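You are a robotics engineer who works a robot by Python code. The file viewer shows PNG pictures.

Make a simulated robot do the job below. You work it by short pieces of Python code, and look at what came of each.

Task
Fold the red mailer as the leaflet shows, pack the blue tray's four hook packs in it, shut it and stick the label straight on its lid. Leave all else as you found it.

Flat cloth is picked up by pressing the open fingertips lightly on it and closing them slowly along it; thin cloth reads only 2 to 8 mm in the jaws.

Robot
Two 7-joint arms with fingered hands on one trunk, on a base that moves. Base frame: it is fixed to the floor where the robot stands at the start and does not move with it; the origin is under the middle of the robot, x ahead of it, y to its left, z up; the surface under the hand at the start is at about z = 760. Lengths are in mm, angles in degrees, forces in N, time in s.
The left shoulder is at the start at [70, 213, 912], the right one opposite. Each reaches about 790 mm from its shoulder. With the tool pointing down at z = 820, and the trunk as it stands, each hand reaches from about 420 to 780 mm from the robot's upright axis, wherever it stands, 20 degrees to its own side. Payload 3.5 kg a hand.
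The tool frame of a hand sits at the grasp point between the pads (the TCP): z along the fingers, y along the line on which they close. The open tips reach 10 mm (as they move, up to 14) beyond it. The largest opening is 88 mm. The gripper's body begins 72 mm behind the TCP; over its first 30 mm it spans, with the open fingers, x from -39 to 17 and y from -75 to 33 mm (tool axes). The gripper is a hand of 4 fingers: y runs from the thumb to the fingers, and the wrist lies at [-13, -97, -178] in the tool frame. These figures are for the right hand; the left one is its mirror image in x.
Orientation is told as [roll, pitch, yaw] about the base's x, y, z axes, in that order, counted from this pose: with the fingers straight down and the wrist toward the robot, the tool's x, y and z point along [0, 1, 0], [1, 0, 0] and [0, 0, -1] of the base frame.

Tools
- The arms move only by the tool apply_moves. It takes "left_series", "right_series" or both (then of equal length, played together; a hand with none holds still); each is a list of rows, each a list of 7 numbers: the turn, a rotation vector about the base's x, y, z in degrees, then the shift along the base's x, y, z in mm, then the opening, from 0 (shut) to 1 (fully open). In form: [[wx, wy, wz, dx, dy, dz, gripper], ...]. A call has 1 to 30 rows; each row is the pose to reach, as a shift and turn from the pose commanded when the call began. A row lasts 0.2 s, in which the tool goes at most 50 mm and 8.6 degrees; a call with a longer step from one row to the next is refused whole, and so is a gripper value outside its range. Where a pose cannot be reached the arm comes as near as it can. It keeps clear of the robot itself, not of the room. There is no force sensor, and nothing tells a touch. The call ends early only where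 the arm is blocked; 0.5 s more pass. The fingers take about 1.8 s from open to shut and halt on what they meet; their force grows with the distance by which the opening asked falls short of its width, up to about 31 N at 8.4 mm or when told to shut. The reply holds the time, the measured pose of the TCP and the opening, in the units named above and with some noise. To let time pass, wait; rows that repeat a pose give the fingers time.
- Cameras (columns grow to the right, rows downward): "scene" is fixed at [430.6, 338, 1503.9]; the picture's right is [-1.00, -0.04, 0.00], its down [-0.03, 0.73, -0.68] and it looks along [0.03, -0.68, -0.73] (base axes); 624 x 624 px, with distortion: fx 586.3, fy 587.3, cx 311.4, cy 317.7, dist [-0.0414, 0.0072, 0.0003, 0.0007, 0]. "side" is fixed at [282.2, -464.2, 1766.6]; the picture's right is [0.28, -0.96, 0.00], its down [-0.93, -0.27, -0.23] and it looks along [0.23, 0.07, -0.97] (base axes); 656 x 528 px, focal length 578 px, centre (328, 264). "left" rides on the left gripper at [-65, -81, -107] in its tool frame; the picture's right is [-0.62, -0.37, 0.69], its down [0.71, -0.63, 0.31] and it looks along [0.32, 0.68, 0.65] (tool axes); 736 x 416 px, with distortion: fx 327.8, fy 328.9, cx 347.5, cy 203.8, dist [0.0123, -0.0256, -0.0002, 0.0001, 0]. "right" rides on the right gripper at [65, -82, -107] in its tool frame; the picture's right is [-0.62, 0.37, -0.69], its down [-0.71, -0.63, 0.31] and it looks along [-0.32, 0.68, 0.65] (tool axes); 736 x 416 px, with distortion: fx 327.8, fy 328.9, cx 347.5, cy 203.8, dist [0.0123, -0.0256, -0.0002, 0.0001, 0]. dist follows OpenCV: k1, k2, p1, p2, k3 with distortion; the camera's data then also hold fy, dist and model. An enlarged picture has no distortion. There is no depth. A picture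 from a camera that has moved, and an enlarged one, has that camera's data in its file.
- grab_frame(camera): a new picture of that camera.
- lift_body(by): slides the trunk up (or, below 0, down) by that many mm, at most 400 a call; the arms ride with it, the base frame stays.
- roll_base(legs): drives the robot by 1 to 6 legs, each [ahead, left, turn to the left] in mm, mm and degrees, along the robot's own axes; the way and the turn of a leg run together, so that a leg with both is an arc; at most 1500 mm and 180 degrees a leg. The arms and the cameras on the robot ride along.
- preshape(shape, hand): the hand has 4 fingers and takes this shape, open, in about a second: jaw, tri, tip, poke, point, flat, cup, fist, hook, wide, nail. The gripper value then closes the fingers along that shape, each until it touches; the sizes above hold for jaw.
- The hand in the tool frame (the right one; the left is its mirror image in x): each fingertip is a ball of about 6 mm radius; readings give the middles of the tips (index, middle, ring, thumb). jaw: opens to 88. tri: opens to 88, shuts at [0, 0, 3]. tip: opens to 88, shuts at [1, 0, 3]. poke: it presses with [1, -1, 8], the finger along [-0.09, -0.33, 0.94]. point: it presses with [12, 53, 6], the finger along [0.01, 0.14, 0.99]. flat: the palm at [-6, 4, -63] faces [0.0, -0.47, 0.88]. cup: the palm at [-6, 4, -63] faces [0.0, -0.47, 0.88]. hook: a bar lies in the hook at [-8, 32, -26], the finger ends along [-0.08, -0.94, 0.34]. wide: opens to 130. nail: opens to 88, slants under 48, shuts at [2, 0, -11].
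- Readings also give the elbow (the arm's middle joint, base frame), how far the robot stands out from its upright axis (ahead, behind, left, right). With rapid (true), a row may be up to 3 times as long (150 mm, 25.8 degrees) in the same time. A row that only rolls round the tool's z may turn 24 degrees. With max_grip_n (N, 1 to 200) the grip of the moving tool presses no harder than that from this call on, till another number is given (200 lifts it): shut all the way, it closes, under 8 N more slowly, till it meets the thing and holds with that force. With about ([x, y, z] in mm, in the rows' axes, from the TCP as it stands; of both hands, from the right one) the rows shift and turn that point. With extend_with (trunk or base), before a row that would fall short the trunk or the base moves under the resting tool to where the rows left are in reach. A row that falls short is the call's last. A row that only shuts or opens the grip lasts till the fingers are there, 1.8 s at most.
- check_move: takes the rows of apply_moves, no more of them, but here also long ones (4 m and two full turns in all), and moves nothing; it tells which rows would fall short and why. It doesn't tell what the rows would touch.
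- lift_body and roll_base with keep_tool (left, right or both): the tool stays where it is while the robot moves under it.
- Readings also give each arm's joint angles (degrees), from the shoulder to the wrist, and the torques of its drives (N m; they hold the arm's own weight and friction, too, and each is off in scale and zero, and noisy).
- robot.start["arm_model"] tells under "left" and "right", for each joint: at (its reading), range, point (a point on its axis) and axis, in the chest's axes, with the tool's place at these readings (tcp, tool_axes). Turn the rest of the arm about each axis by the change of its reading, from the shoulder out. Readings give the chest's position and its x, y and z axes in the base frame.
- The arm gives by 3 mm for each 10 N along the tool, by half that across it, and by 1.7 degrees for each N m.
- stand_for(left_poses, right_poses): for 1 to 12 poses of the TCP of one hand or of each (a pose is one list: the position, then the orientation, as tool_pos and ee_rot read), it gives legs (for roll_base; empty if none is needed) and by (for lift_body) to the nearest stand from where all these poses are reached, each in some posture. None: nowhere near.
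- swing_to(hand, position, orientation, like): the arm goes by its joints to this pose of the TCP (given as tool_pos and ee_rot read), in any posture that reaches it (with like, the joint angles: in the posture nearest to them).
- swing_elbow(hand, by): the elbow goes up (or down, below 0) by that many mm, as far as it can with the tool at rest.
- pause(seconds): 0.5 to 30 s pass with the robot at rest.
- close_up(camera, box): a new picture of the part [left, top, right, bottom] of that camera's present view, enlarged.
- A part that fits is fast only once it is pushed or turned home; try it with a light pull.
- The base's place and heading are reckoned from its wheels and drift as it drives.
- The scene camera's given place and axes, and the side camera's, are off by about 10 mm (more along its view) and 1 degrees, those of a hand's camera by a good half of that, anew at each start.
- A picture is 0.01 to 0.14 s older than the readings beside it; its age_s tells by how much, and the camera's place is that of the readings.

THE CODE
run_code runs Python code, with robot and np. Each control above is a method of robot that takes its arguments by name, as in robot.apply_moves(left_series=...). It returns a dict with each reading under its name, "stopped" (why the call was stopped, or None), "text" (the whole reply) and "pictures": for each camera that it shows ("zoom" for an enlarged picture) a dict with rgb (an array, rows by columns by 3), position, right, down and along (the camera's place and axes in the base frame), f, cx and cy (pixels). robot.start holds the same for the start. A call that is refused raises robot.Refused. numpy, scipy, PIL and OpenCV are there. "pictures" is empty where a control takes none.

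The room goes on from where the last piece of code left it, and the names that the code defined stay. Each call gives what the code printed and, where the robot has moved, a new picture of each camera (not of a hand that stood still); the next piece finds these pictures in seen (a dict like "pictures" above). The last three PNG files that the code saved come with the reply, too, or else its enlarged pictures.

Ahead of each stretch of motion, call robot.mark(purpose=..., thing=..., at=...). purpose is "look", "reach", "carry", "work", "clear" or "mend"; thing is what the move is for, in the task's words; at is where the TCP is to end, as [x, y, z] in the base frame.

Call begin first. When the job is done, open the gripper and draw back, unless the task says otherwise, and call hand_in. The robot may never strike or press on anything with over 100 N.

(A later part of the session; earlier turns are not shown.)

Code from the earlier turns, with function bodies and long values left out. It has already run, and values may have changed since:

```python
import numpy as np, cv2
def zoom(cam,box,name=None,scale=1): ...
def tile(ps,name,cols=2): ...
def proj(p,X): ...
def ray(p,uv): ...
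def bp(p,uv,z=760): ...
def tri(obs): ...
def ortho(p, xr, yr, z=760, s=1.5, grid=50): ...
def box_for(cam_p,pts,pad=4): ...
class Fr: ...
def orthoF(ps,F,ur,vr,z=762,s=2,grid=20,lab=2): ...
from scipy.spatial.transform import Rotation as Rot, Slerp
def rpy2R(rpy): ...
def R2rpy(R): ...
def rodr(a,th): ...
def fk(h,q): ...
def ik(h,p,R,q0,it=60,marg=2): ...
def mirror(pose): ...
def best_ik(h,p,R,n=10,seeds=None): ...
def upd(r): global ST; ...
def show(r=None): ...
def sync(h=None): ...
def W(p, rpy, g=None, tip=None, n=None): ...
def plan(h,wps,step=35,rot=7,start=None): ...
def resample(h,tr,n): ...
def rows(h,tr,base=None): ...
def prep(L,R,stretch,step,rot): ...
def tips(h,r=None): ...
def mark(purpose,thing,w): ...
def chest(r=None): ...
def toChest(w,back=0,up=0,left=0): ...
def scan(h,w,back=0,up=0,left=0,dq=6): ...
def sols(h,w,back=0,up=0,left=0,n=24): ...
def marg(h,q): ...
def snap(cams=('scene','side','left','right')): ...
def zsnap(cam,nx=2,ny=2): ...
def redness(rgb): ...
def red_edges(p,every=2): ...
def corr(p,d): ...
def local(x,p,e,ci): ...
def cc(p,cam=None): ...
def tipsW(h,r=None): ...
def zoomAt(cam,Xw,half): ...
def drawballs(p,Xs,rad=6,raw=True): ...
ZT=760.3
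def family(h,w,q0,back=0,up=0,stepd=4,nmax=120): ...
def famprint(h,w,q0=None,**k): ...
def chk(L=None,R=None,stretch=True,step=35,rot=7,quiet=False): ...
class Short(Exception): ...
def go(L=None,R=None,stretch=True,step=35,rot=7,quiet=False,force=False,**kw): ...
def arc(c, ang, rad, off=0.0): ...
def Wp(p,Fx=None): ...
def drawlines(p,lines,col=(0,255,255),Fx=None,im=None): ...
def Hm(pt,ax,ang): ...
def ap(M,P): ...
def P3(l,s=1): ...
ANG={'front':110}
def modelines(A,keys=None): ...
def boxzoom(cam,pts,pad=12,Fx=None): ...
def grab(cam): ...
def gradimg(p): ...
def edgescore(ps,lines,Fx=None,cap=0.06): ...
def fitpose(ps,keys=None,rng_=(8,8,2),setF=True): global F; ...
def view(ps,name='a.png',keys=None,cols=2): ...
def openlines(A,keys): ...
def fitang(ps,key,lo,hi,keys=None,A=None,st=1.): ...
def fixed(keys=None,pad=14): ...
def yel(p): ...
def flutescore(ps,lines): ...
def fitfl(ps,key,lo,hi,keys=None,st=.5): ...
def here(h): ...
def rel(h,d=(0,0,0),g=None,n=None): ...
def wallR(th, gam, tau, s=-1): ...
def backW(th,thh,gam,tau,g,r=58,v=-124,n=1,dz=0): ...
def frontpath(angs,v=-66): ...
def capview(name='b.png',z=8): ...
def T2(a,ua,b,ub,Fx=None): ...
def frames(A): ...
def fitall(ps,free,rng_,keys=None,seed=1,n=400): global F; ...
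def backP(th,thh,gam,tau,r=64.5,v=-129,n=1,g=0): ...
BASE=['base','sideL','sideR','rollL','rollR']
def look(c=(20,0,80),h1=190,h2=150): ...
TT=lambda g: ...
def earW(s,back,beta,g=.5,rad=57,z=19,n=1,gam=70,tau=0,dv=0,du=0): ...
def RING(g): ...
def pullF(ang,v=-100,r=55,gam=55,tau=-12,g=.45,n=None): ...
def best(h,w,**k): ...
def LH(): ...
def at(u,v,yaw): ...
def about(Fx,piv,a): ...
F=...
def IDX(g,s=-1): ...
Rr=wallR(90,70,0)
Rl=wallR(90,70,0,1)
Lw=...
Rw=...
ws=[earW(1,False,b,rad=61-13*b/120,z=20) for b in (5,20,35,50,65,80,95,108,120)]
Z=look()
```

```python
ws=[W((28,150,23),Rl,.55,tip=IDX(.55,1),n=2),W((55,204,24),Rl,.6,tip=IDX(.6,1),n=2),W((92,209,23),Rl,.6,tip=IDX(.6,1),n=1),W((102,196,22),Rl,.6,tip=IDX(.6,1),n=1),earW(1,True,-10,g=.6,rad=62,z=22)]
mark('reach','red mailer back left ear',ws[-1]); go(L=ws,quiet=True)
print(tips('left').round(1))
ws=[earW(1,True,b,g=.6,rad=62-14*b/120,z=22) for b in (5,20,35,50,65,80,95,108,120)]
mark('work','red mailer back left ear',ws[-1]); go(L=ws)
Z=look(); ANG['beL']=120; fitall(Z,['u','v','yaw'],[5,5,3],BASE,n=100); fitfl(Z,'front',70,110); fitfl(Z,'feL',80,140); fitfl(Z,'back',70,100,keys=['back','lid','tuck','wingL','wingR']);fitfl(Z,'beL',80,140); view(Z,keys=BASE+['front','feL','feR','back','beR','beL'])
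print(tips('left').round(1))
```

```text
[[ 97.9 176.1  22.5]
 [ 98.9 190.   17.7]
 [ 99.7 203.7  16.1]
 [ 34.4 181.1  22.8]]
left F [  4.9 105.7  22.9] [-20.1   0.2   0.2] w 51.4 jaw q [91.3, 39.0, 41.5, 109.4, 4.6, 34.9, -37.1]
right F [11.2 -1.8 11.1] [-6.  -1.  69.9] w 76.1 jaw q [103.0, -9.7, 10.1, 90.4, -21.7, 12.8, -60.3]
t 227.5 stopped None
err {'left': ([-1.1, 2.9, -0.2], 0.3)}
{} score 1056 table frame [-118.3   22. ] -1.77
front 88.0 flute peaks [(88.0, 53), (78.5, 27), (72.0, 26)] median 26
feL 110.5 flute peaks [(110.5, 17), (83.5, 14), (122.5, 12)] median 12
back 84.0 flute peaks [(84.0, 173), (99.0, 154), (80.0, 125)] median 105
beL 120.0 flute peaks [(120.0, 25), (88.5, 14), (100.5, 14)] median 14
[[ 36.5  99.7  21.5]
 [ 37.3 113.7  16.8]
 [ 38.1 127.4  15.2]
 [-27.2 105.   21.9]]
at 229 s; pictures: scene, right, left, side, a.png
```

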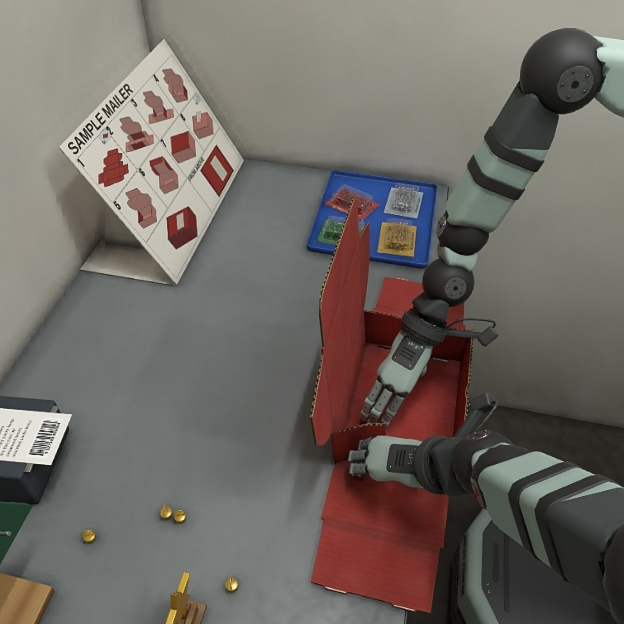

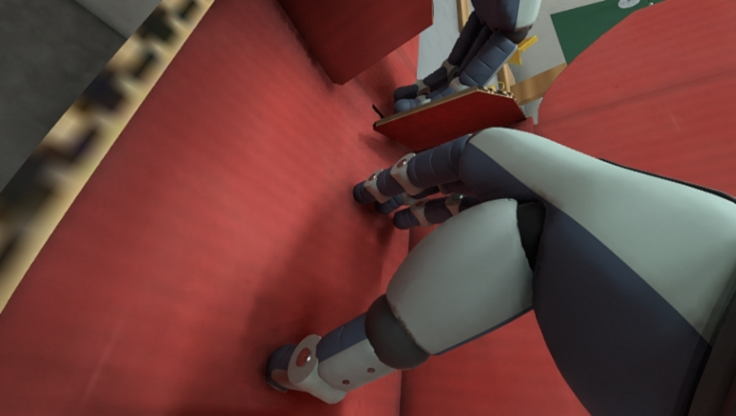

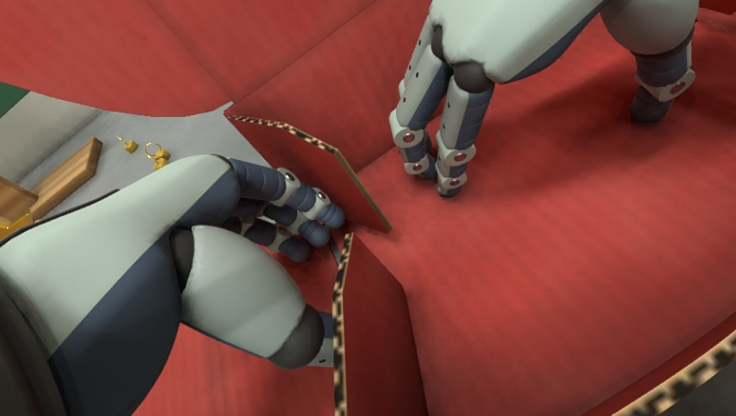

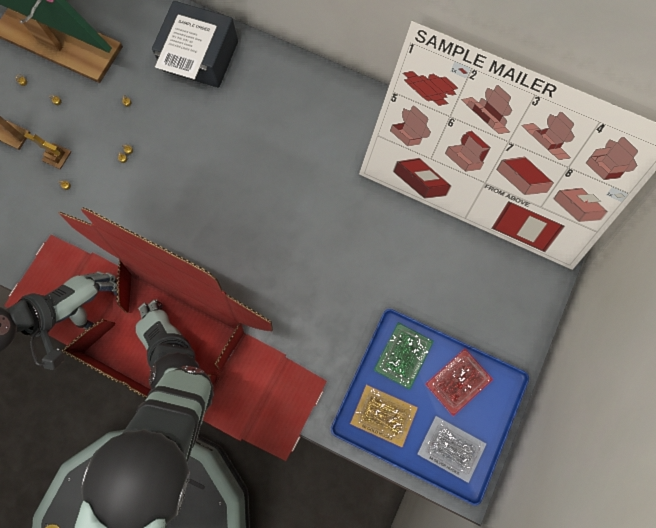

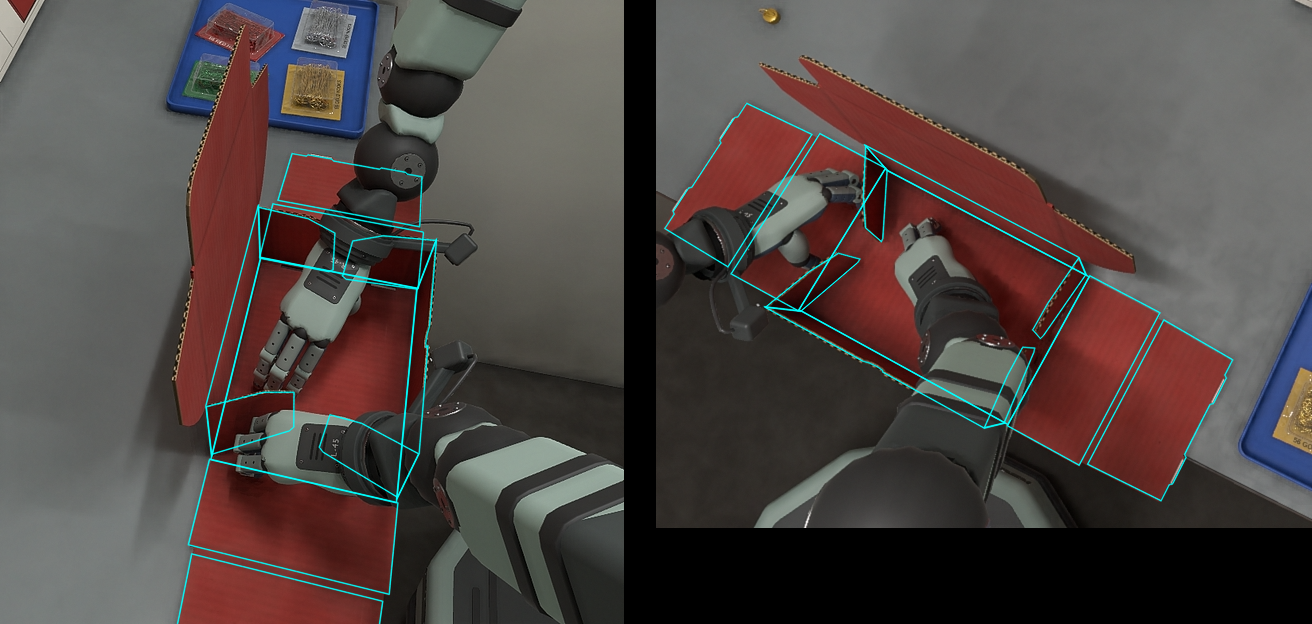

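```python
def sideR(s,phi,psi=0,yaw=0):
    # fingers inboard, thumb outboard; phi: tool z leans forward; psi: tool z leans inboard
    R0=np.array([np.cross([0,-s,0],[0,0,-1]),[0,-s,0],[0,0,-1.]]).T
    return Rot.from_euler('z',s*yaw,degrees=True).as_matrix()@Rot.from_euler('x',-s*psi,degrees=True).as_matrix()@Rot.from_euler('y',-phi,degrees=True).as_matrix()@R0
def RNG(g,s): return (23*s,6+44*g,0)
def liftW(s,th,phi,u=-61,r=135,off=16,n=None,g=1,psi=0):
    t=np.radians(th); v=118.5+r*np.cos(t)+off*np.sin(t); z=0.9+r*np.sin(t)-off*np.cos(t)
    return W((u,s*v,z),sideR(s,phi,psi),g,tip=RNG(g,s),n=n)
def rollW(s,rho,g,phi=12,u=-12,r=None,n=None,dv=0,dz=0,psi=0):
    r=r or 66-16*(rho-25)/155; a=np.radians(rho)
    c3=np.array([118.5,79.7])+6.7*np.array([-np.sin(a/2),np.cos(a/2)])
    v,z=c3+r*np.array([-np.sin(a),np.cos(a)])+7*np.array([np.cos(a),np.sin(a)])
    return W((u,s*(v+dv),z+dz),sideR(s,phi,psi),g,tip=IDX(g,s),n=n)
print(sideR(1,60).round(2))
for s,h in ((1,'left'),(-1,'right')):
    for phi in (50,60):
        print(h,phi,[best(h,liftW(s,th,phi)) for th in (-5,30,60,90)])
    for phi in (5,12,25):
        print(h,'roll',phi,[best(h,rollW(s,r,1,phi)) for r in (30,90,180)])
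famprint('left',liftW(1,-5,60)); print(); famprint('left',liftW(1,90,50)); print(); famprint('left',rollW(1,30,1))
```

```text
[[ 0.5   0.    0.87]
 [ 0.   -1.    0.  ]
 [ 0.87  0.   -0.5 ]]
left 50 [12, 16, 10, 2]
left 60 [14, 10, 9, 11]
left roll 5 [41, 44, 51]
left roll 12 [35, 39, 46]
left roll 25 [27, 30, 40]
right 50 [6, 13, 6, 2]
right 60 [2, 5, 4, 7]
right roll 5 [36, 40, 47]
right roll 12 [31, 35, 42]
right roll 25 [23, 27, 35]
   4 [  62.   50.   13.   77.  -75.   -1. -167.] elbow [ 228.  434. -117.] j5 [ 207.  462. -338.]
   0 [ 34.  68.  72.  86. -39. -21. 172.] elbow [ 137.  477. -118.] j5 [ 200.  440. -329.]
   5 [ 22.  69.  90.  87. -31. -23. 167.] elbow [ 117.  479. -123.] j5 [ 201.  438. -327.]
   7 [ 16.  69.  99.  87. -27. -24. 165.] elbow [ 108.  479. -127.] j5 [ 201.  437. -326.]
   12 [ -7.  65. 135.  89.  -8. -27. 153.] elbow [  70.  472. -146.] j5 [ 205.  436. -320.]
   1 [ -10.   19. -146.   77.   77.    0.  104.] elbow [  45.  326. -274.] j5 [ 208.  464. -339.]
   1 [  -7.   16. -139.   74.   83.    6.  101.] elbow [  57.  311. -280.] j5 [ 206.  464. -346.]

   0 [ 111.   32.  -19.  132.  -70.   16. -172.] elbow [307. 377.  65.] j5 [ 240.  359. -148.]
   0 [ 109.   25.  -23.  132.  -79.   18. -171.] elbow [325. 350.  59.] j5 [ 242.  360. -149.]

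   34 [ 127.   33.   17.  110.   -6.  -19. -110.] elbow [286. 368. 130.] j5 [407. 287. -40.]
   34 [ 128.   28.   11.  110.  -14.  -18. -107.] elbow [292. 347. 142.] j5 [407. 289. -40.]
   34 [129.  11.  -7. 108. -38. -15. -97.] elbow [311. 276. 158.] j5 [411. 293. -41.]
   18 [124.  -5. -24. 106. -62.  -8. -88.] elbow [328. 202. 142.] j5 [420. 296. -40.]
   0 [114. -18. -44. 102. -83.   2. -82.] elbow [338. 142.  98.] j5 [432. 295. -36.]
   3 [  53.   46.  138.  103.   80.    0. -142.] elbow [ 256.  414. -113.] j5 [429. 296. -37.]
   9 [  58.   49.  129.  104.   74.   -3. -140.] elbow [255. 424. -95.] j5 [427. 293. -36.]
   30 [  81.   56.   95.  107.   54.  -11. -133.] elbow [256. 441. -28.] j5 [418. 288. -34.]
   34 [ 110.   51.   52.  109.   28.  -17. -123.] elbow [265. 429.  54.] j5 [411. 285. -36.]
   34 [ 115.   48.   44.  109.   21.  -18. -121.] elbow [268. 420.  71.] j5 [410. 285. -37.]
at 229 s; pictures: none, as the robot has not moved
```

```python
def spinR(s,phi,sig,psi=0):
    R=sideR(s,phi,psi)
    A=R@Rot.from_euler('z',sig,degrees=True).as_matrix(); B=R@Rot.from_euler('z',-sig,degrees=True).as_matrix()
    return A if A[0,1]>B[0,1] else B
def liftW(s,th,phi,sig,u=-61,r=135,off=16,n=None,g=1,psi=0):
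    t=np.radians(th); v=118.5+r*np.cos(t)+off*np.sin(t); z=0.9+r*np.sin(t)-off*np.cos(t)
    return W((u,s*v,z),spinR(s,phi,sig,psi),g,tip=RNG(g,s),n=n)
def bestq(h,w,**k):
    S=sols(h,w,**k); S=[q for q in S if q[0]>60]
    if not S: return None
    q=max(S,key=lambda q:marg(h,q)); return int(marg(h,q))
for s,h in ((1,'left'),(-1,'right')):
    for phi in (45,55):
        for sig in (30,50,70):
            print(h,phi,sig,[bestq(h,liftW(s,th,phi,sig)) for th in (-5,30,60,90)])
print(spinR(1,55,50).round(2))
```

```text
left 45 30 [None, 15, 9, 2]
left 45 50 [None, None, 9, None]
left 45 70 [None, None, None, None]
left 55 30 [None, 8, 2, 7]
left 55 50 [None, None, None, None]
left 55 70 [None, None, None, None]
right 45 30 [2, 10, 2, 2]
right 45 50 [2, 2, None, 2]
right 45 70 [2, 2, None, None]
right 55 30 [2, 2, 2, 2]
right 55 50 [2, 2, 2, 2]
right 55 70 [None, 2, None, None]
[[ 0.37  0.44  0.82]
 [ 0.77 -0.64  0.  ]
 [ 0.53  0.63 -0.57]]
at 229 s; pictures: none, as the robot has not moved
```

```python
def spinR(s,phi,sig,psi=0):
    R=sideR(s,phi,psi); return R@Rot.from_euler('z',-s*sig,degrees=True).as_matrix()
print(spinR(1,55,50).round(2),spinR(-1,55,50).round(2))
def bq(h,w,**k):
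    S=sols(h,w,**k); S=[q for q in S if q[0]>50]
    if not S: return '  -'
    q=max(S,key=lambda q:marg(h,q)); return '%3d'%marg(h,q)
import time; t0=time.time()
for phi,psi in [(45,0),(45,20),(35,35),(45,35),(25,45),(35,50),(15,55)]:
    print(phi,psi,'slope',round(np.degrees(np.arcsin(np.cos(np.radians(phi))*np.cos(np.radians(psi))))),
      [[bq(h,W((-60,s*268,-18),spinR(s,phi,sig,psi),1,tip=RNG(1,s))) for sig in (-20,0,20,40)] for s,h in ((1,'left'),(-1,'right'))])
print(time.time()-t0)
```

```text
[[ 0.37  0.44  0.82]
 [ 0.77 -0.64  0.  ]
 [ 0.53  0.63 -0.57]] [[-0.37  0.44  0.82]
 [ 0.77  0.64  0.  ]
 [-0.53  0.63 -0.57]]
45 0 slope 45 [['  6', ' 15', ' 21', '  -'], [' 10', ' 13', '  7', '  2']]
45 20 slope 42 [[' 14', '  2', '  -', '  -'], [' 10', '  9', '  2', '  5']]
35 35 slope 42 [['  -', '  -', '  -', '  -'], ['  -', '  -', '  2', '  4']]
45 35 slope 35 [['  -', '  -', '  -', '  -'], ['  -', '  -', '  3', '  2']]
25 45 slope 40 [['  -', '  -', '  -', '  -'], ['  -', '  -', '  -', '  2']]
35 50 slope 32 [['  -', '  -', '  -', '  -'], ['  -', '  -', '  -', '  2']]
15 55 slope 34 [['  -', '  -', '  -', '  -'], ['  -', '  -', '  -', '  -']]
5.337838649749756
at 229 s; pictures: none, as the robot has not moved
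```

```python
for psi in (-25,-12,0):
  for sig in (-10,10,25):
    print(psi,sig,[[bq(h,liftW(s,th,phi,sig,psi=psi,off=o)) for th,phi,o in ((-4,48,25),(30,46,22),(60,40,14),(90,32,9))] for s,h in ((1,'left'),(-1,'right'))])
```

```text
-25 -10 [['  6', '  9', '  9', '  8'], [' 11', '  8', '  4', '  6']]
-25 10 [[' 10', '  8', '  6', '  -'], ['  5', '  5', '  2', '  -']]
-25 25 [['  3', ' 14', '  3', '  -'], ['  7', '  4', '  -', '  -']]
-12 -10 [['  4', '  7', ' 15', ' 10'], [' 11', ' 10', '  9', '  7']]
-12 10 [[' 14', ' 14', ' 12', '  4'], ['  5', '  5', '  7', '  -']]
-12 25 [[' 11', ' 10', '  6', '  -'], ['  4', '  2', '  -', '  -']]
0 -10 [['  8', ' 10', ' 17', ' 15'], ['  6', ' 13', ' 15', ' 11']]
0 10 [[' 12', ' 13', ' 13', ' 10'], ['  9', '  7', ' 11', '  5']]
0 25 [[' 11', ' 15', ' 14', '  6'], ['  5', '  8', '  8', '  2']]
at 229 s; pictures: none, as the robot has not moved
```

```python
s=1
Lw=[W((2,158,32),Rl,.75,n=2),W((-70,235,50),spinR(s,28,35),1,tip=RNG(1,s),n=8),W((-92,252,-6),spinR(s,44,14),1,tip=RNG(1,s),n=4),W((-86,253,-30),spinR(s,46,10),1,tip=RNG(1,s),n=2),W((-61,253,-32),spinR(s,46,10),1,tip=RNG(1,s),n=2)]
def liftpath(s):
    return [liftW(s,th,phi,sig,off=o,u=u,n=2) for th,phi,sig,o,u in ((0,46,10,24,-61),(15,46,8,23,-60),(30,45,5,21,-60),(45,43,0,18,-59),(60,40,-4,15,-58),(75,36,-7,12,-56),(90,32,-8,10,-54))]
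chk(L=Lw,stretch=False); chk(L=Lw+liftpath(s),stretch=False)
T,n=prep(Lw,None,False,35,7)
for p,R,g in T['left']:
    tp=F.l(np.array([IDX(g,1),RNG(g,1),TT(g)])@R.T+p)-[0,0,ZT]; print(tp.round(0).tolist())
```

```text
19 rows: every row is in reach
33 rows: every row is in reach
[[40.0, 125.0, 26.0], [40.0, 152.0, 20.0], [-32.0, 130.0, 26.0]]
[[41.0, 152.0, 31.0], [41.0, 180.0, 24.0], [-38.0, 157.0, 30.0]]
[[26.0, 159.0, 31.0], [29.0, 187.0, 26.0], [-54.0, 172.0, 26.0]]
[[11.0, 166.0, 32.0], [17.0, 194.0, 29.0], [-69.0, 188.0, 21.0]]
[[-4.0, 173.0, 32.0], [4.0, 200.0, 31.0], [-83.0, 204.0, 18.0]]
[[-19.0, 181.0, 33.0], [-8.0, 207.0, 34.0], [-96.0, 220.0, 15.0]]
[[-33.0, 188.0, 33.0], [-20.0, 213.0, 37.0], [-107.0, 237.0, 12.0]]
[[-47.0, 196.0, 34.0], [-32.0, 219.0, 40.0], [-116.0, 254.0, 11.0]]
[[-61.0, 203.0, 35.0], [-45.0, 224.0, 44.0], [-124.0, 271.0, 10.0]]
[[-75.0, 211.0, 36.0], [-57.0, 230.0, 47.0], [-131.0, 288.0, 11.0]]
[[-89.0, 219.0, 37.0], [-70.0, 235.0, 50.0], [-137.0, 304.0, 12.0]]
[[-94.0, 225.0, 20.0], [-76.0, 239.0, 36.0], [-134.0, 315.0, -2.0]]
[[-100.0, 232.0, 4.0], [-81.0, 244.0, 22.0], [-131.0, 325.0, -16.0]]
[[-105.0, 239.0, -11.0], [-86.0, 248.0, 8.0], [-128.0, 335.0, -28.0]]
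[[-109.0, 245.0, -27.0], [-92.0, 252.0, -6.0], [-124.0, 344.0, -40.0]]
[[-106.0, 247.0, -39.0], [-89.0, 252.0, -18.0], [-118.0, 346.0, -50.0]]
[[-103.0, 248.0, -52.0], [-86.0, 253.0, -30.0], [-112.0, 348.0, -60.0]]
[[-90.0, 248.0, -53.0], [-73.0, 253.0, -31.0], [-100.0, 348.0, -61.0]]
[[-78.0, 248.0, -54.0], [-61.0, 253.0, -32.0], [-87.0, 348.0, -62.0]]
at 231 s; pictures: scene, left, side
```

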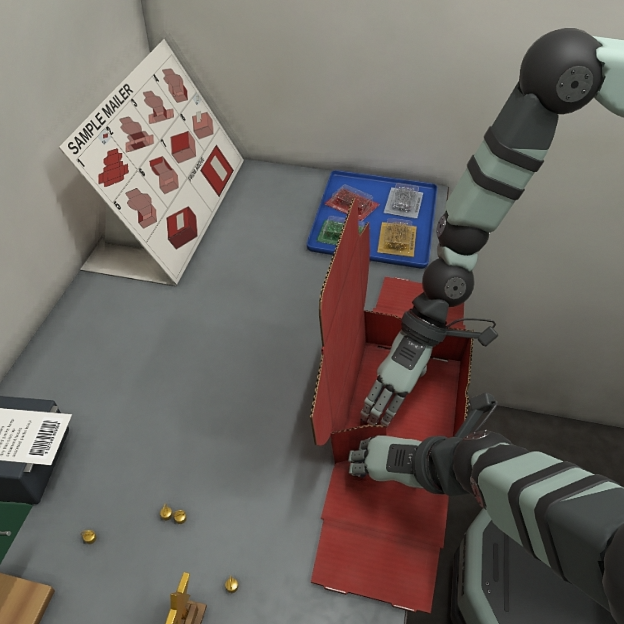

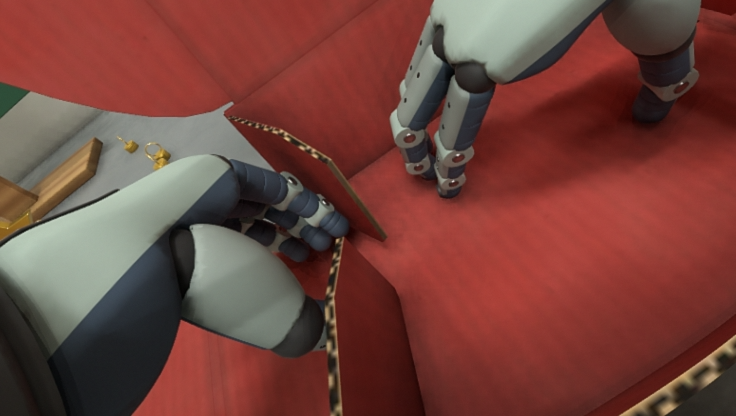

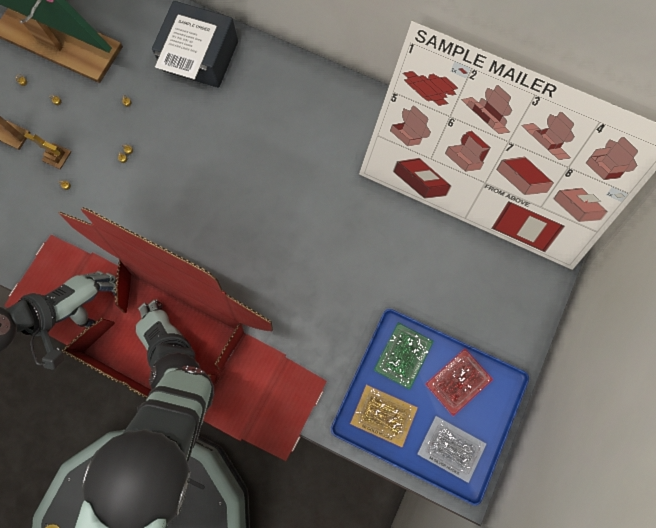

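```python
Lw[1]['n']=10
Rw=[rel('right',n=2),rel('right',(0,0,20),n=2),W((12,-28,20),(-6,0,45),.9,n=5),W((12,-28,3),(-6,0,45),.9,n=3)]
mark('reach','red mailer left side wall',Lw[-1]); go(L=Lw,R=Rw,stretch=False)
def fitbox(Z,ears=True):
    fitall(Z,['u','v','yaw'],[5,5,3],BASE,n=120); fitfl(Z,'front',75,105); fitfl(Z,'back',70,100,keys=['back','lid','tuck','wingL','wingR'])
    if ears:
        for k in ('feL','beL','feR','beR'): fitfl(Z,k,75,115)
Z=look(); fitbox(Z); view(Z,keys=BASE+['front','feL','feR','back','beR','beL'])
print(tips('left').round(1),tips('right').round(1))
```

```text
left F [-86.6 299.4 -54.1] [ 45.5  -7.2 -82.8] w 86.4 jaw q [65.8, 57.3, 20.7, 85.4, -59.3, -7.9, -157.6]
right F [ 12.1 -25.   10.7] [-6.  -1.3 44.7] w 81.4 jaw q [105.0, -9.2, 16.3, 98.5, -3.3, 28.7, -36.9]
t 236.1 stopped None
err {'left': ([-3.8, 1.1, 0.4], 0.2), 'right': ([0.1, 3.0, 7.7], 1.3)}
{} score 1089 table frame [-118.5   22.5] -1.87
front 88.0 flute peaks [(88.0, 65), (102.0, 28)] median 33
back 84.0 flute peaks [(84.0, 170), (99.0, 157), (93.5, 143)] median 106
feL 91.0 flute peaks [(91.0, 26), (79.0, 16)] median 17
beL 89.0 flute peaks [(89.0, 24), (105.5, 14)] median 15
feR 93.0 flute peaks [(93.0, 17)] median 14
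beR 91.0 flute peaks [(91.0, 21), (102.0, 14), (111.5, 14)] median 14
[[-82.7 249.9 -52.6]
 [-72.3 250.6 -43. ]
 [-64.4 253.5 -31. ]
 [-92.8 347.3 -61.3]] [[ 41.4   8.9   6.9]
 [ 51.1   0.1   8.9]
 [ 62.1  -9.7  14.8]
 [-19.7 -57.9   6.8]]
at 236 s; pictures: scene, right, left, side, a.png
```

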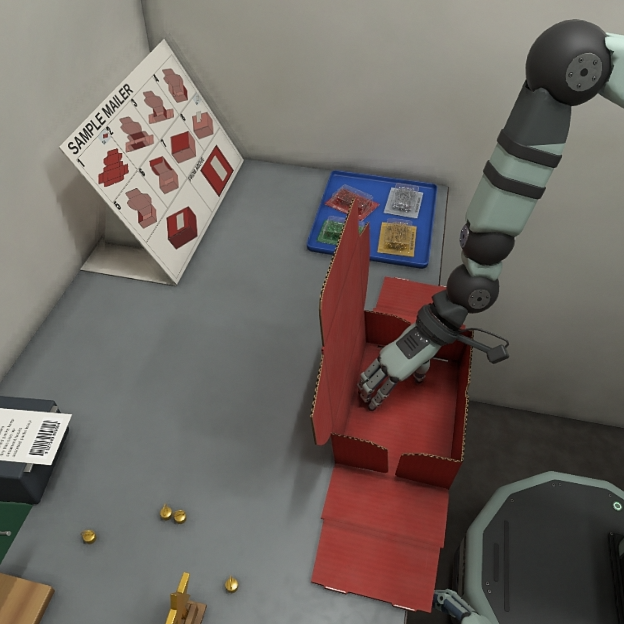

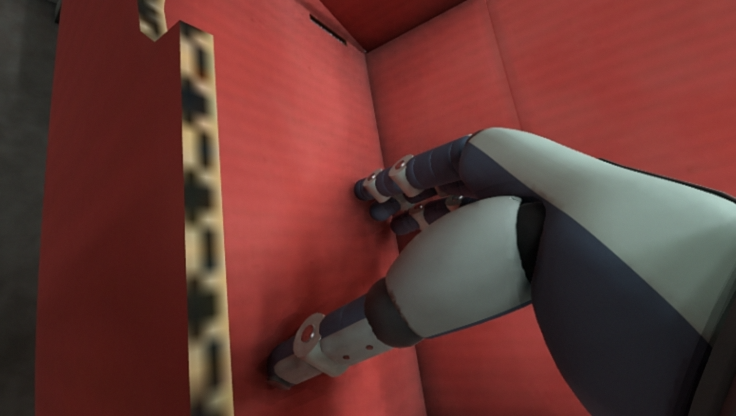

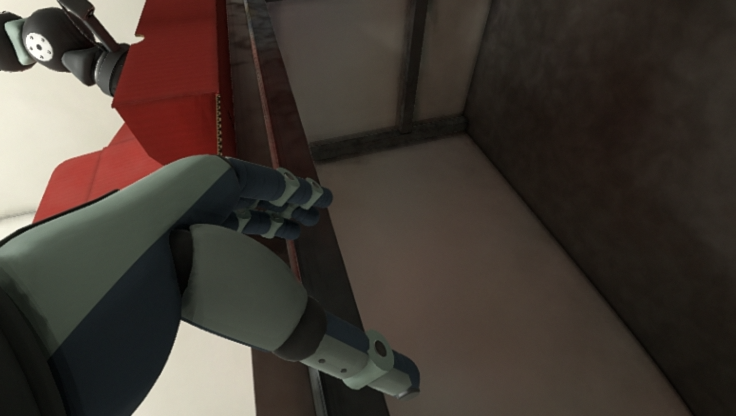

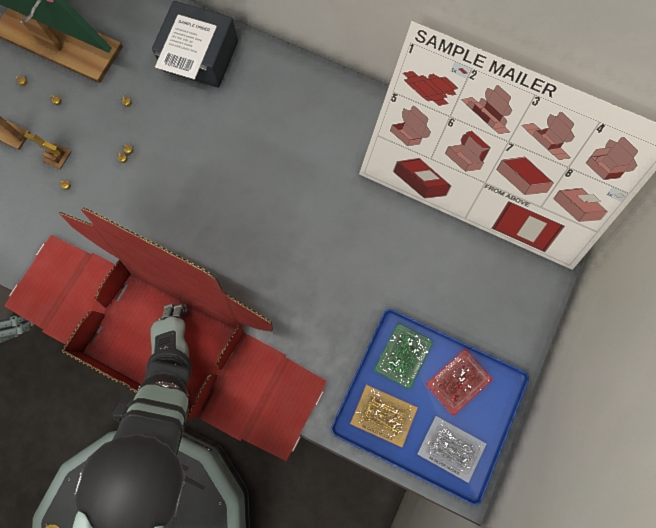

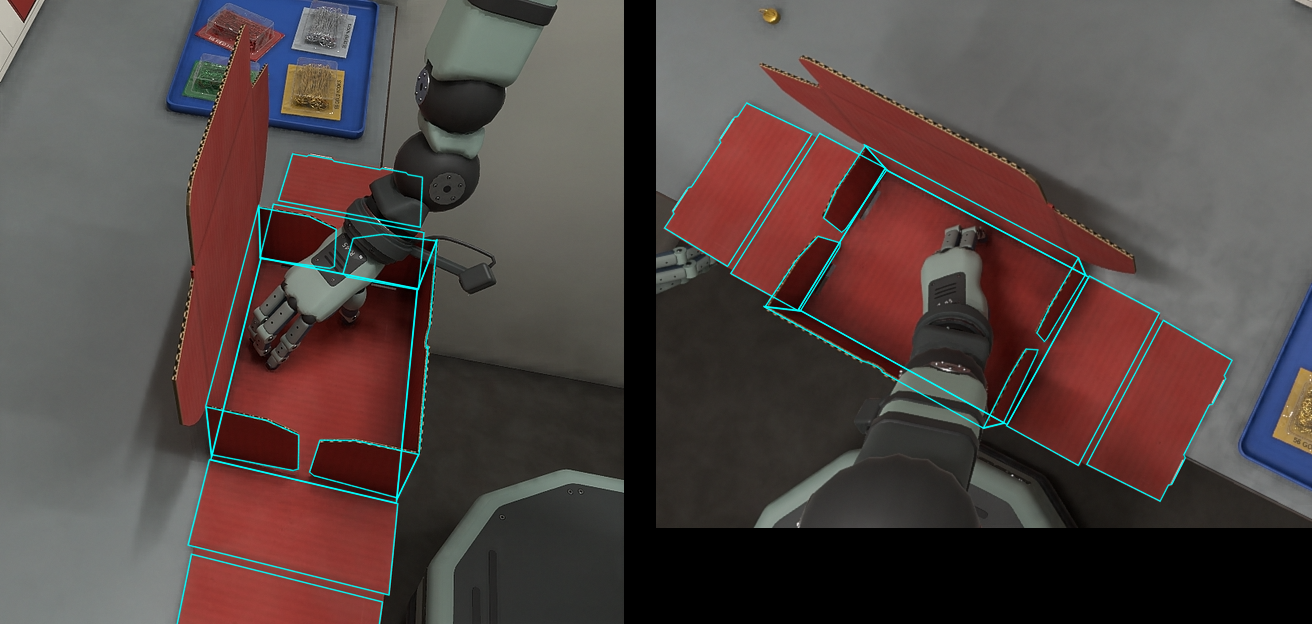

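```python
def liftpath(s,du=0):
    return [liftW(s,th,phi,sig,off=o,u=u+du,n=2) for th,phi,sig,o,u in ((0,46,10,24,-61),(15,46,8,23,-60),(30,45,5,21,-60),(45,43,0,18,-59),(60,40,-4,15,-58),(75,36,-7,12,-56),(90,32,-8,10,-54))]
P=liftpath(1,3); P[0]['n']=1
mark('work','red mailer left side wall',P[3]); go(L=P[:4])
Z=look(); ANG.update(sideL=40,rollL=15); fitall(Z,['u','v','yaw','sideL','rollL'],[4,4,3,15,20],BASE,n=200); view(Z,keys=BASE+['front','back'])
print(tips('left').round(1))
```

```text
left F [-75.7 279.1  66.1] [ 42.9  -0.3 -90. ] w 86.4 jaw q [120.9, 62.9, -10.2, 115.4, -33.6, -8.2, -166.5]
right F [ 14.6 -22.3  10.6] [-6.  -0.9 45. ] w 81.3 jaw q [104.4, -9.4, 16.2, 97.7, -3.1, 28.1, -36.8]
t 238.0 stopped None
err {'left': ([-2.9, 2.5, -1.8], 0.3)}
{'sideL': np.float64(38.5), 'rollL': np.float64(15.4)} score 1194 table frame [-117.6   21.4] -2.2
[[-80.1 230.9  61.8]
 [-69.3 229.2  70.8]
 [-59.8 229.7  82. ]
 [-78.1 329.1  64.8]]
at 238 s; pictures: scene, left, side, a.png
```

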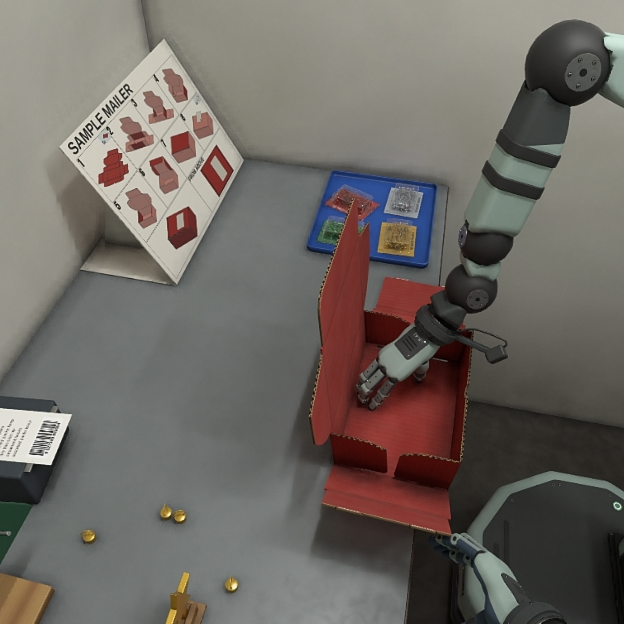

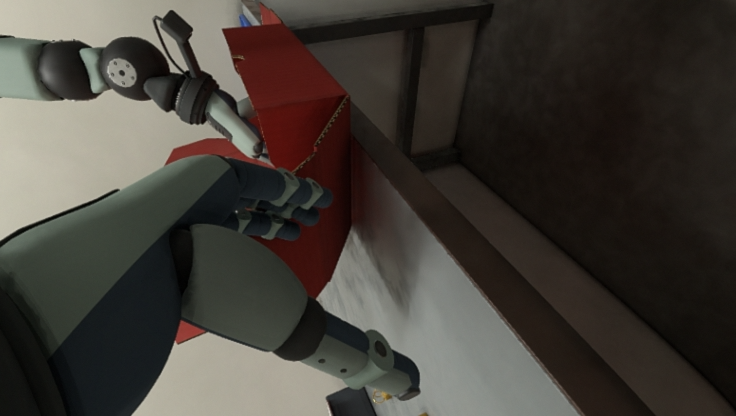

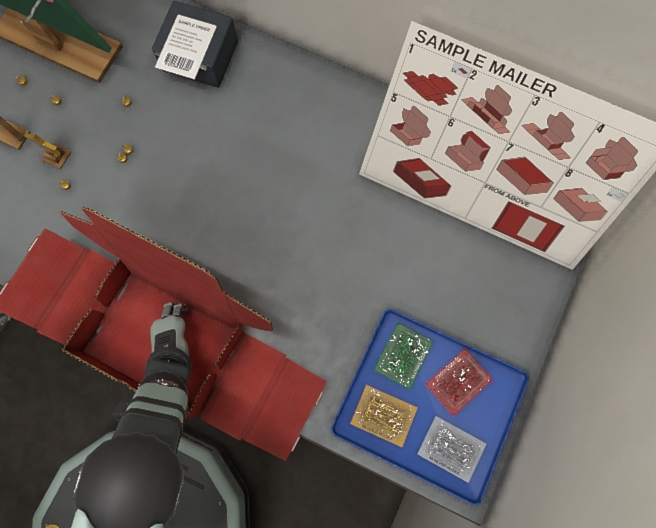

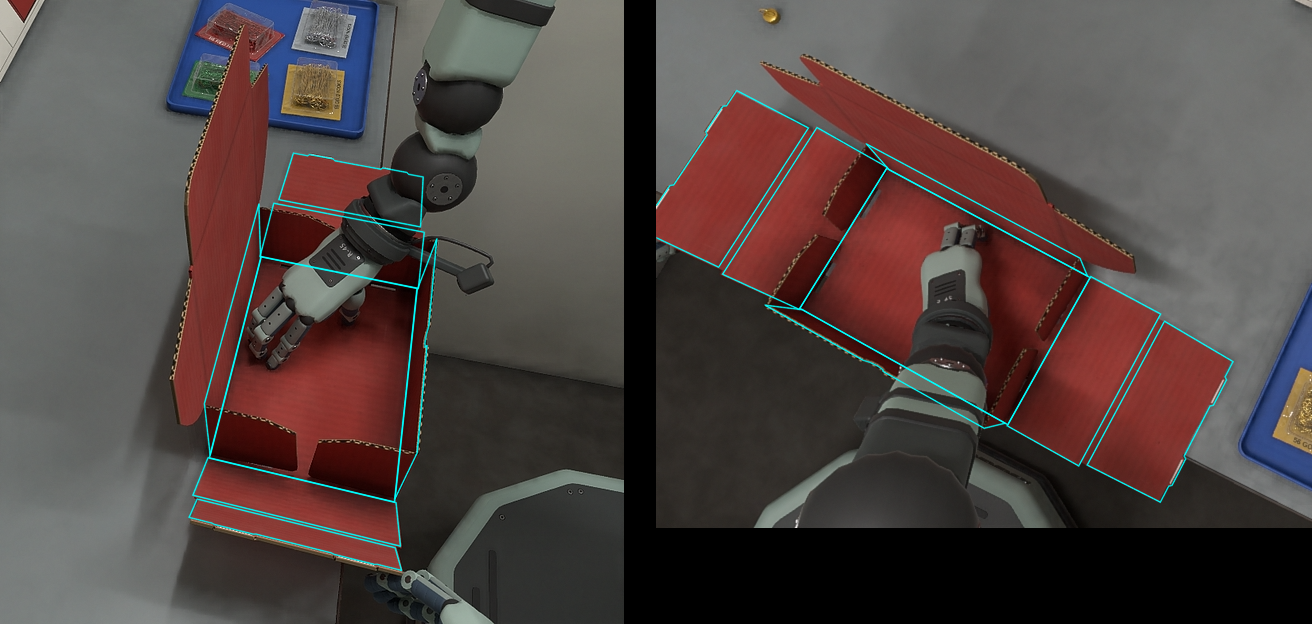

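```python
def rollW(s,rho,g,phi=12,u=-42,r=None,n=2,dv=0,dz=0,psi=0):
    r=r or 57-12*(rho-25)/155; a=np.radians(rho)
    c3=np.array([117.5,79.7])+6.7*np.array([-np.sin(a/2),np.cos(a/2)])
    v,z=c3+r*np.array([-np.sin(a),np.cos(a)])+7*np.array([np.cos(a),np.sin(a)])
    return W((u,s*(v+dv),z+dz),sideR(s,phi,psi),g,tip=IDX(g,s),n=n)
def upright(s,du=0):
    return [liftW(s,th,phi,sig,off=o,u=u+du,r=r,n=2) for th,phi,sig,o,u,r in ((60,40,-4,15,-55,137),(75,33,-5,12,-48,141),(88,23,-3,10,-32,146),(98,14,0,8,-15,150))]
ws=upright(1)+[rollW(1,r,1,dv=-2,dz=1) for r in (40,62,85,108)]
mark('work','red mailer left inner panel',ws[-1]); go(L=ws)
Z=look(); ANG.update(sideL=88,rollL=108); fitall(Z,['u','v','yaw','sideL','rollL'],[5,5,4,12,20],BASE,n=200); view(Z,keys=BASE+['front','back'])
print(tips('left').round(1))
```

```text
left F [-40.5 111.2  79.3] [ 12.   -0.3 -90. ] w 87.5 jaw q [116.2, 26.9, 14.5, 111.8, -14.1, -6.7, -112.2]
right F [ 14.2 -21.5  11. ] [-6.  -0.5 45.2] w 78.9 jaw q [105.1, -9.6, 16.6, 97.7, -2.5, 27.3, -36.3]
t 241.7 stopped None
err {'left': ([-2.8, 1.4, -0.3], 0.3)}
{'sideL': np.float64(88.4), 'rollL': np.float64(102.4)} score 1048 table frame [-118.    22.5] -2.27
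[[-44.4  61.3  76.8]
 [-30.5  60.1  77.1]
 [-17.5  60.3  84.4]
 [-40.6 159.5  78. ]]
at 242 s; pictures: scene, left, side, a.png
```

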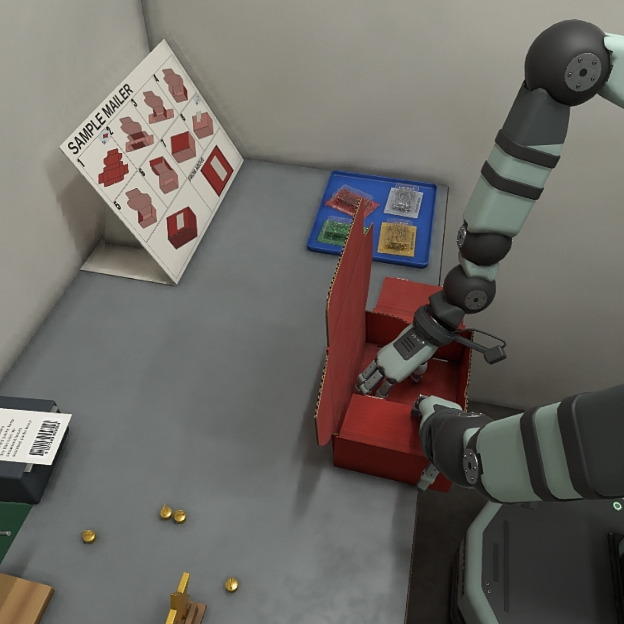

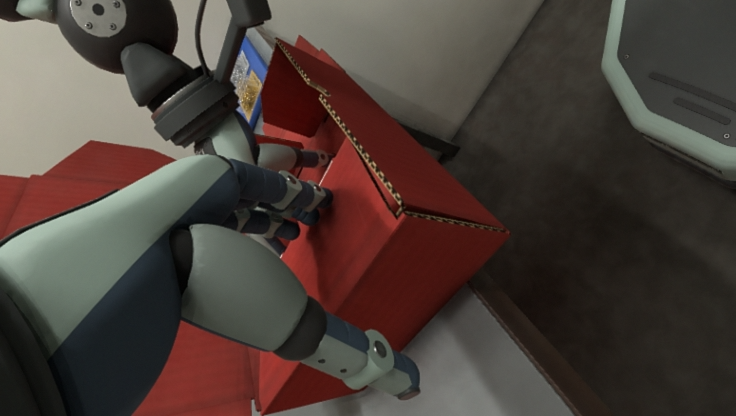

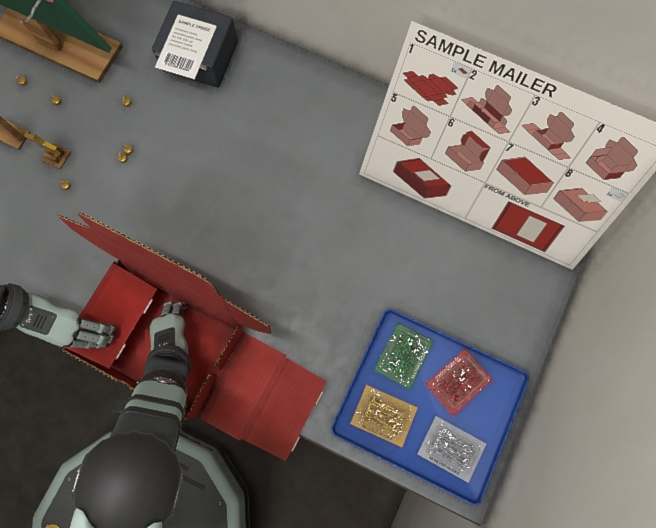

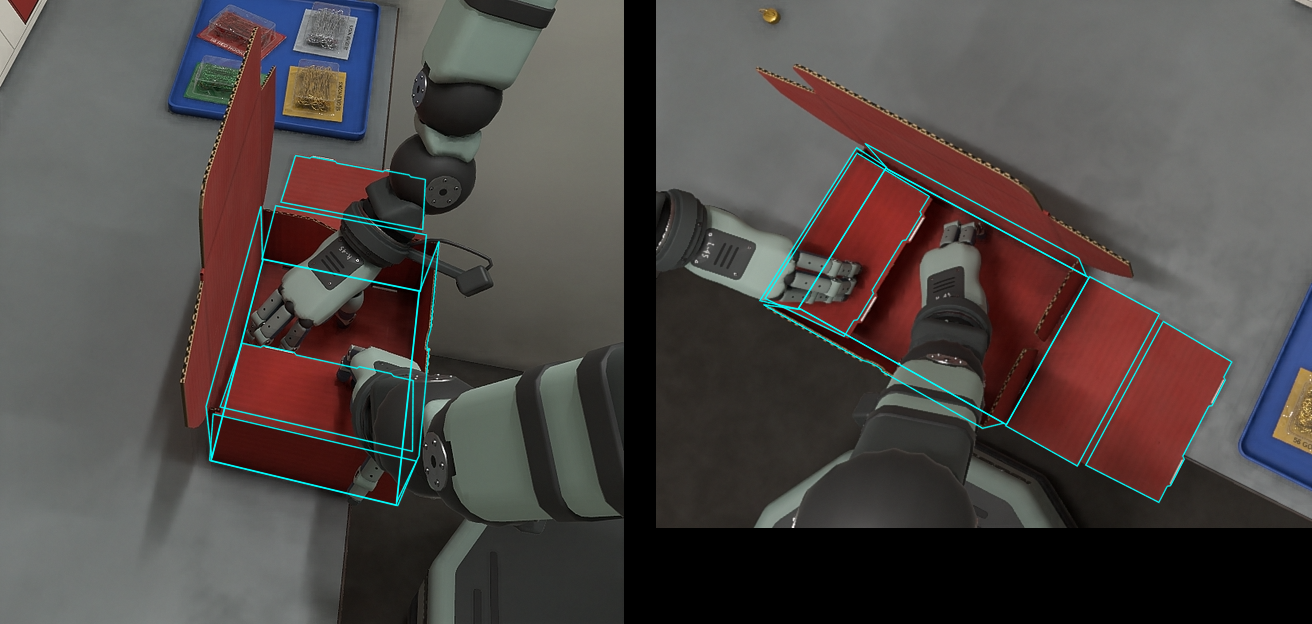

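```python
def rolldown(s,u=-42):
    ws=[rollW(s,120,.60,n=4,u=u)]+[rollW(s,r,g,u=u) for r,g in ((135,.50),(150,.39),(165,.27),(178,.15))]
    return ws
ws=rolldown(1); mark('work','red mailer left inner panel',ws[-1]); go(L=ws,quiet=True)
print(tips('left').round(1))
go(L=[W((-37,115,36),sideR(1,12),0,n=2)],max_grip_n=15)
print(tips('left').round(1))
Z=look(); ANG.update(sideL=90,rollL=180); fitall(Z,['u','v','yaw','sideL','rollL'],[5,5,4,5,10],BASE,n=200); view(Z,keys=BASE+['front','back'])
p=boxzoom('side',[(-85,90,0),(85,90,0),(-85,125,85),(85,125,85)],pad=8); q=boxzoom('right',[(-85,90,0),(85,90,0),(-85,125,85),(85,125,85)],pad=8); tile([p,q],'b.png')
```

```text
[[-45.9  91.4  33.1]
 [-31.4  91.6  36.4]
 [-18.6  94.4  43.1]
 [-42.4 130.7  36.4]]
left F [-40.1 114.2  37.9] [ 11.8  -0.4 -90.1] w 24.6 jaw q [108.1, 26.1, 14.5, 106.4, -17.0, -5.7, -114.8]
right F [ 14.4 -22.9  11.1] [-5.9 -0.4 45.3] w 79.0 jaw q [105.1, -9.7, 16.7, 97.6, -2.3, 27.1, -36.2]
t 245.6 stopped None
err {'left': ([-3.1, -0.8, 1.9], 0.5)}
[[-44.2  94.2  34.4]
 [-30.9  93.8  36.8]
 [-17.2  95.4  42.3]
 [-40.7 125.2  36.4]]
{'sideL': np.float64(90.2), 'rollL': np.float64(186.7)} score 1108 table frame [-117.5   22.2] -2.19
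at 246 s; pictures: scene, left, side, a.png, b.png
```

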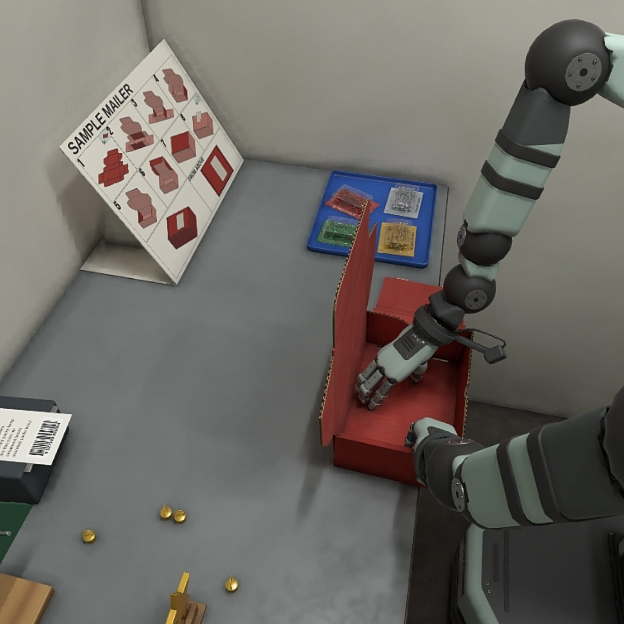

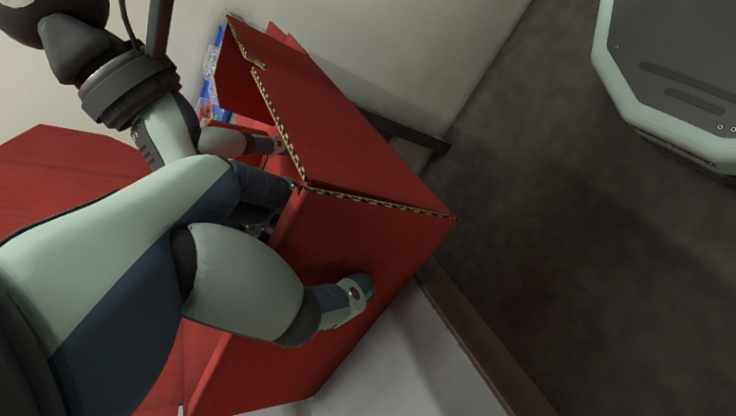

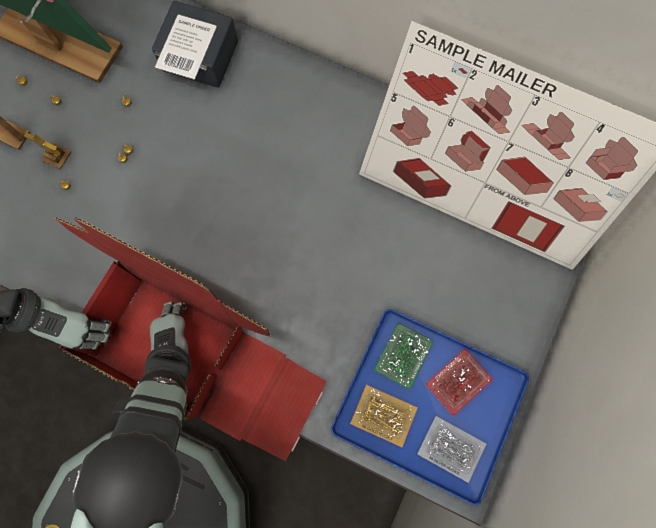

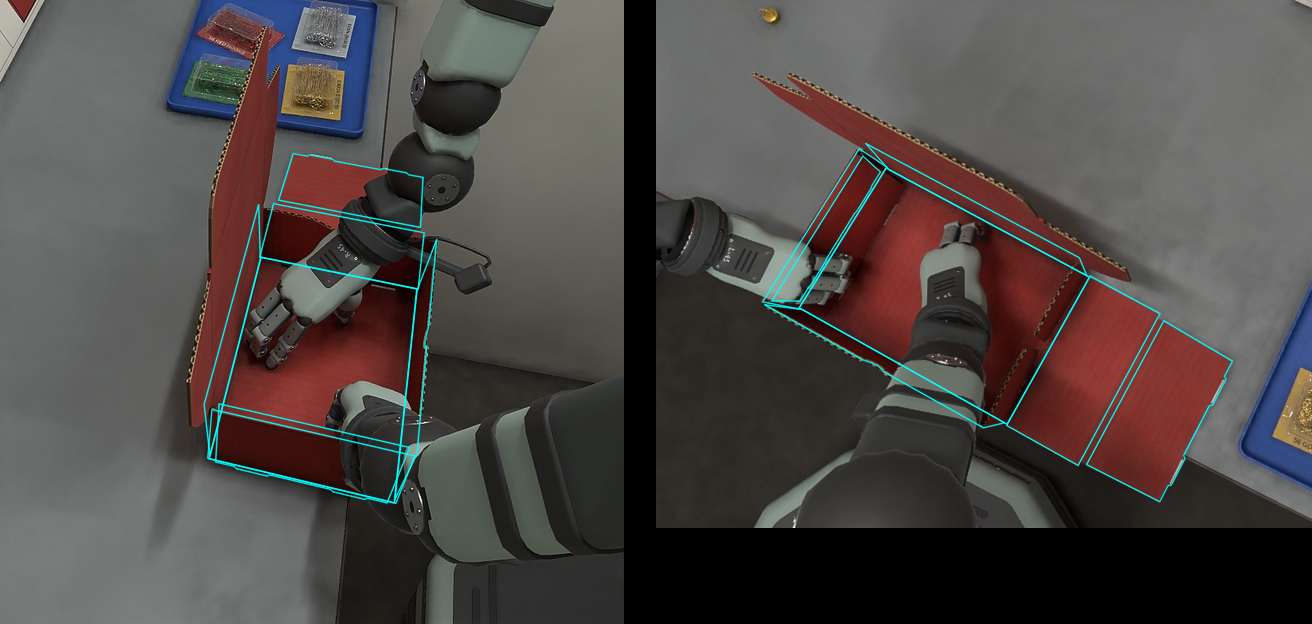

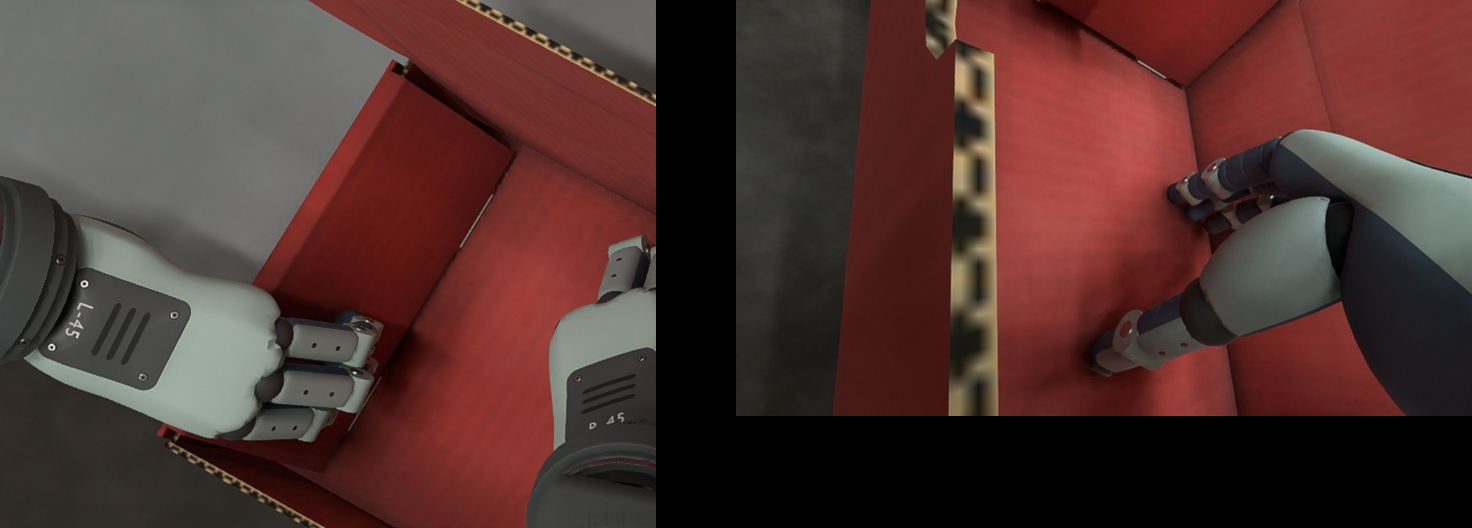

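```python
q=zoom('right',[360,10,500,100]); q['cam']='right'
fitall([p,q],['sideL','rollL'],[3,25],['sideL','rimL','rollL'],n=200)
ANG.update(sideL=90.5,rollL=165); fitall([p,q],['sideL','rollL'],[2,5],['sideL','rimL','rollL'],n=100)
p2=boxzoom('side',[(0,85,0),(85,85,0),(0,125,85),(85,125,85)],pad=4)
slots=[[(a,109.7,1.7),(b,109.7,1.7),(b,114.2,1.7),(a,114.2,1.7),(a,109.7,1.7)] for a,b in ((25,58),(-25,-58))]
tile([q,p2,drawlines(q,modelines(ANG,['rollL'])+slots),drawlines(p2,modelines(ANG,['rollL','rimL'])+slots)],'a.png')
print(robot.grab_frame(camera='left')['left_width'] if 'left_width' in robot.grab_frame(camera='left') else '')
```

```text
{'sideL': np.float64(89.8), 'rollL': np.float64(188.7)} score 217 table frame [-117.5   22.2] -2.19
{'sideL': np.float64(91.2), 'rollL': np.float64(160.9)} score 223 table frame [-117.5   22.2] -2.19
at 246 s; pictures: a.png
```

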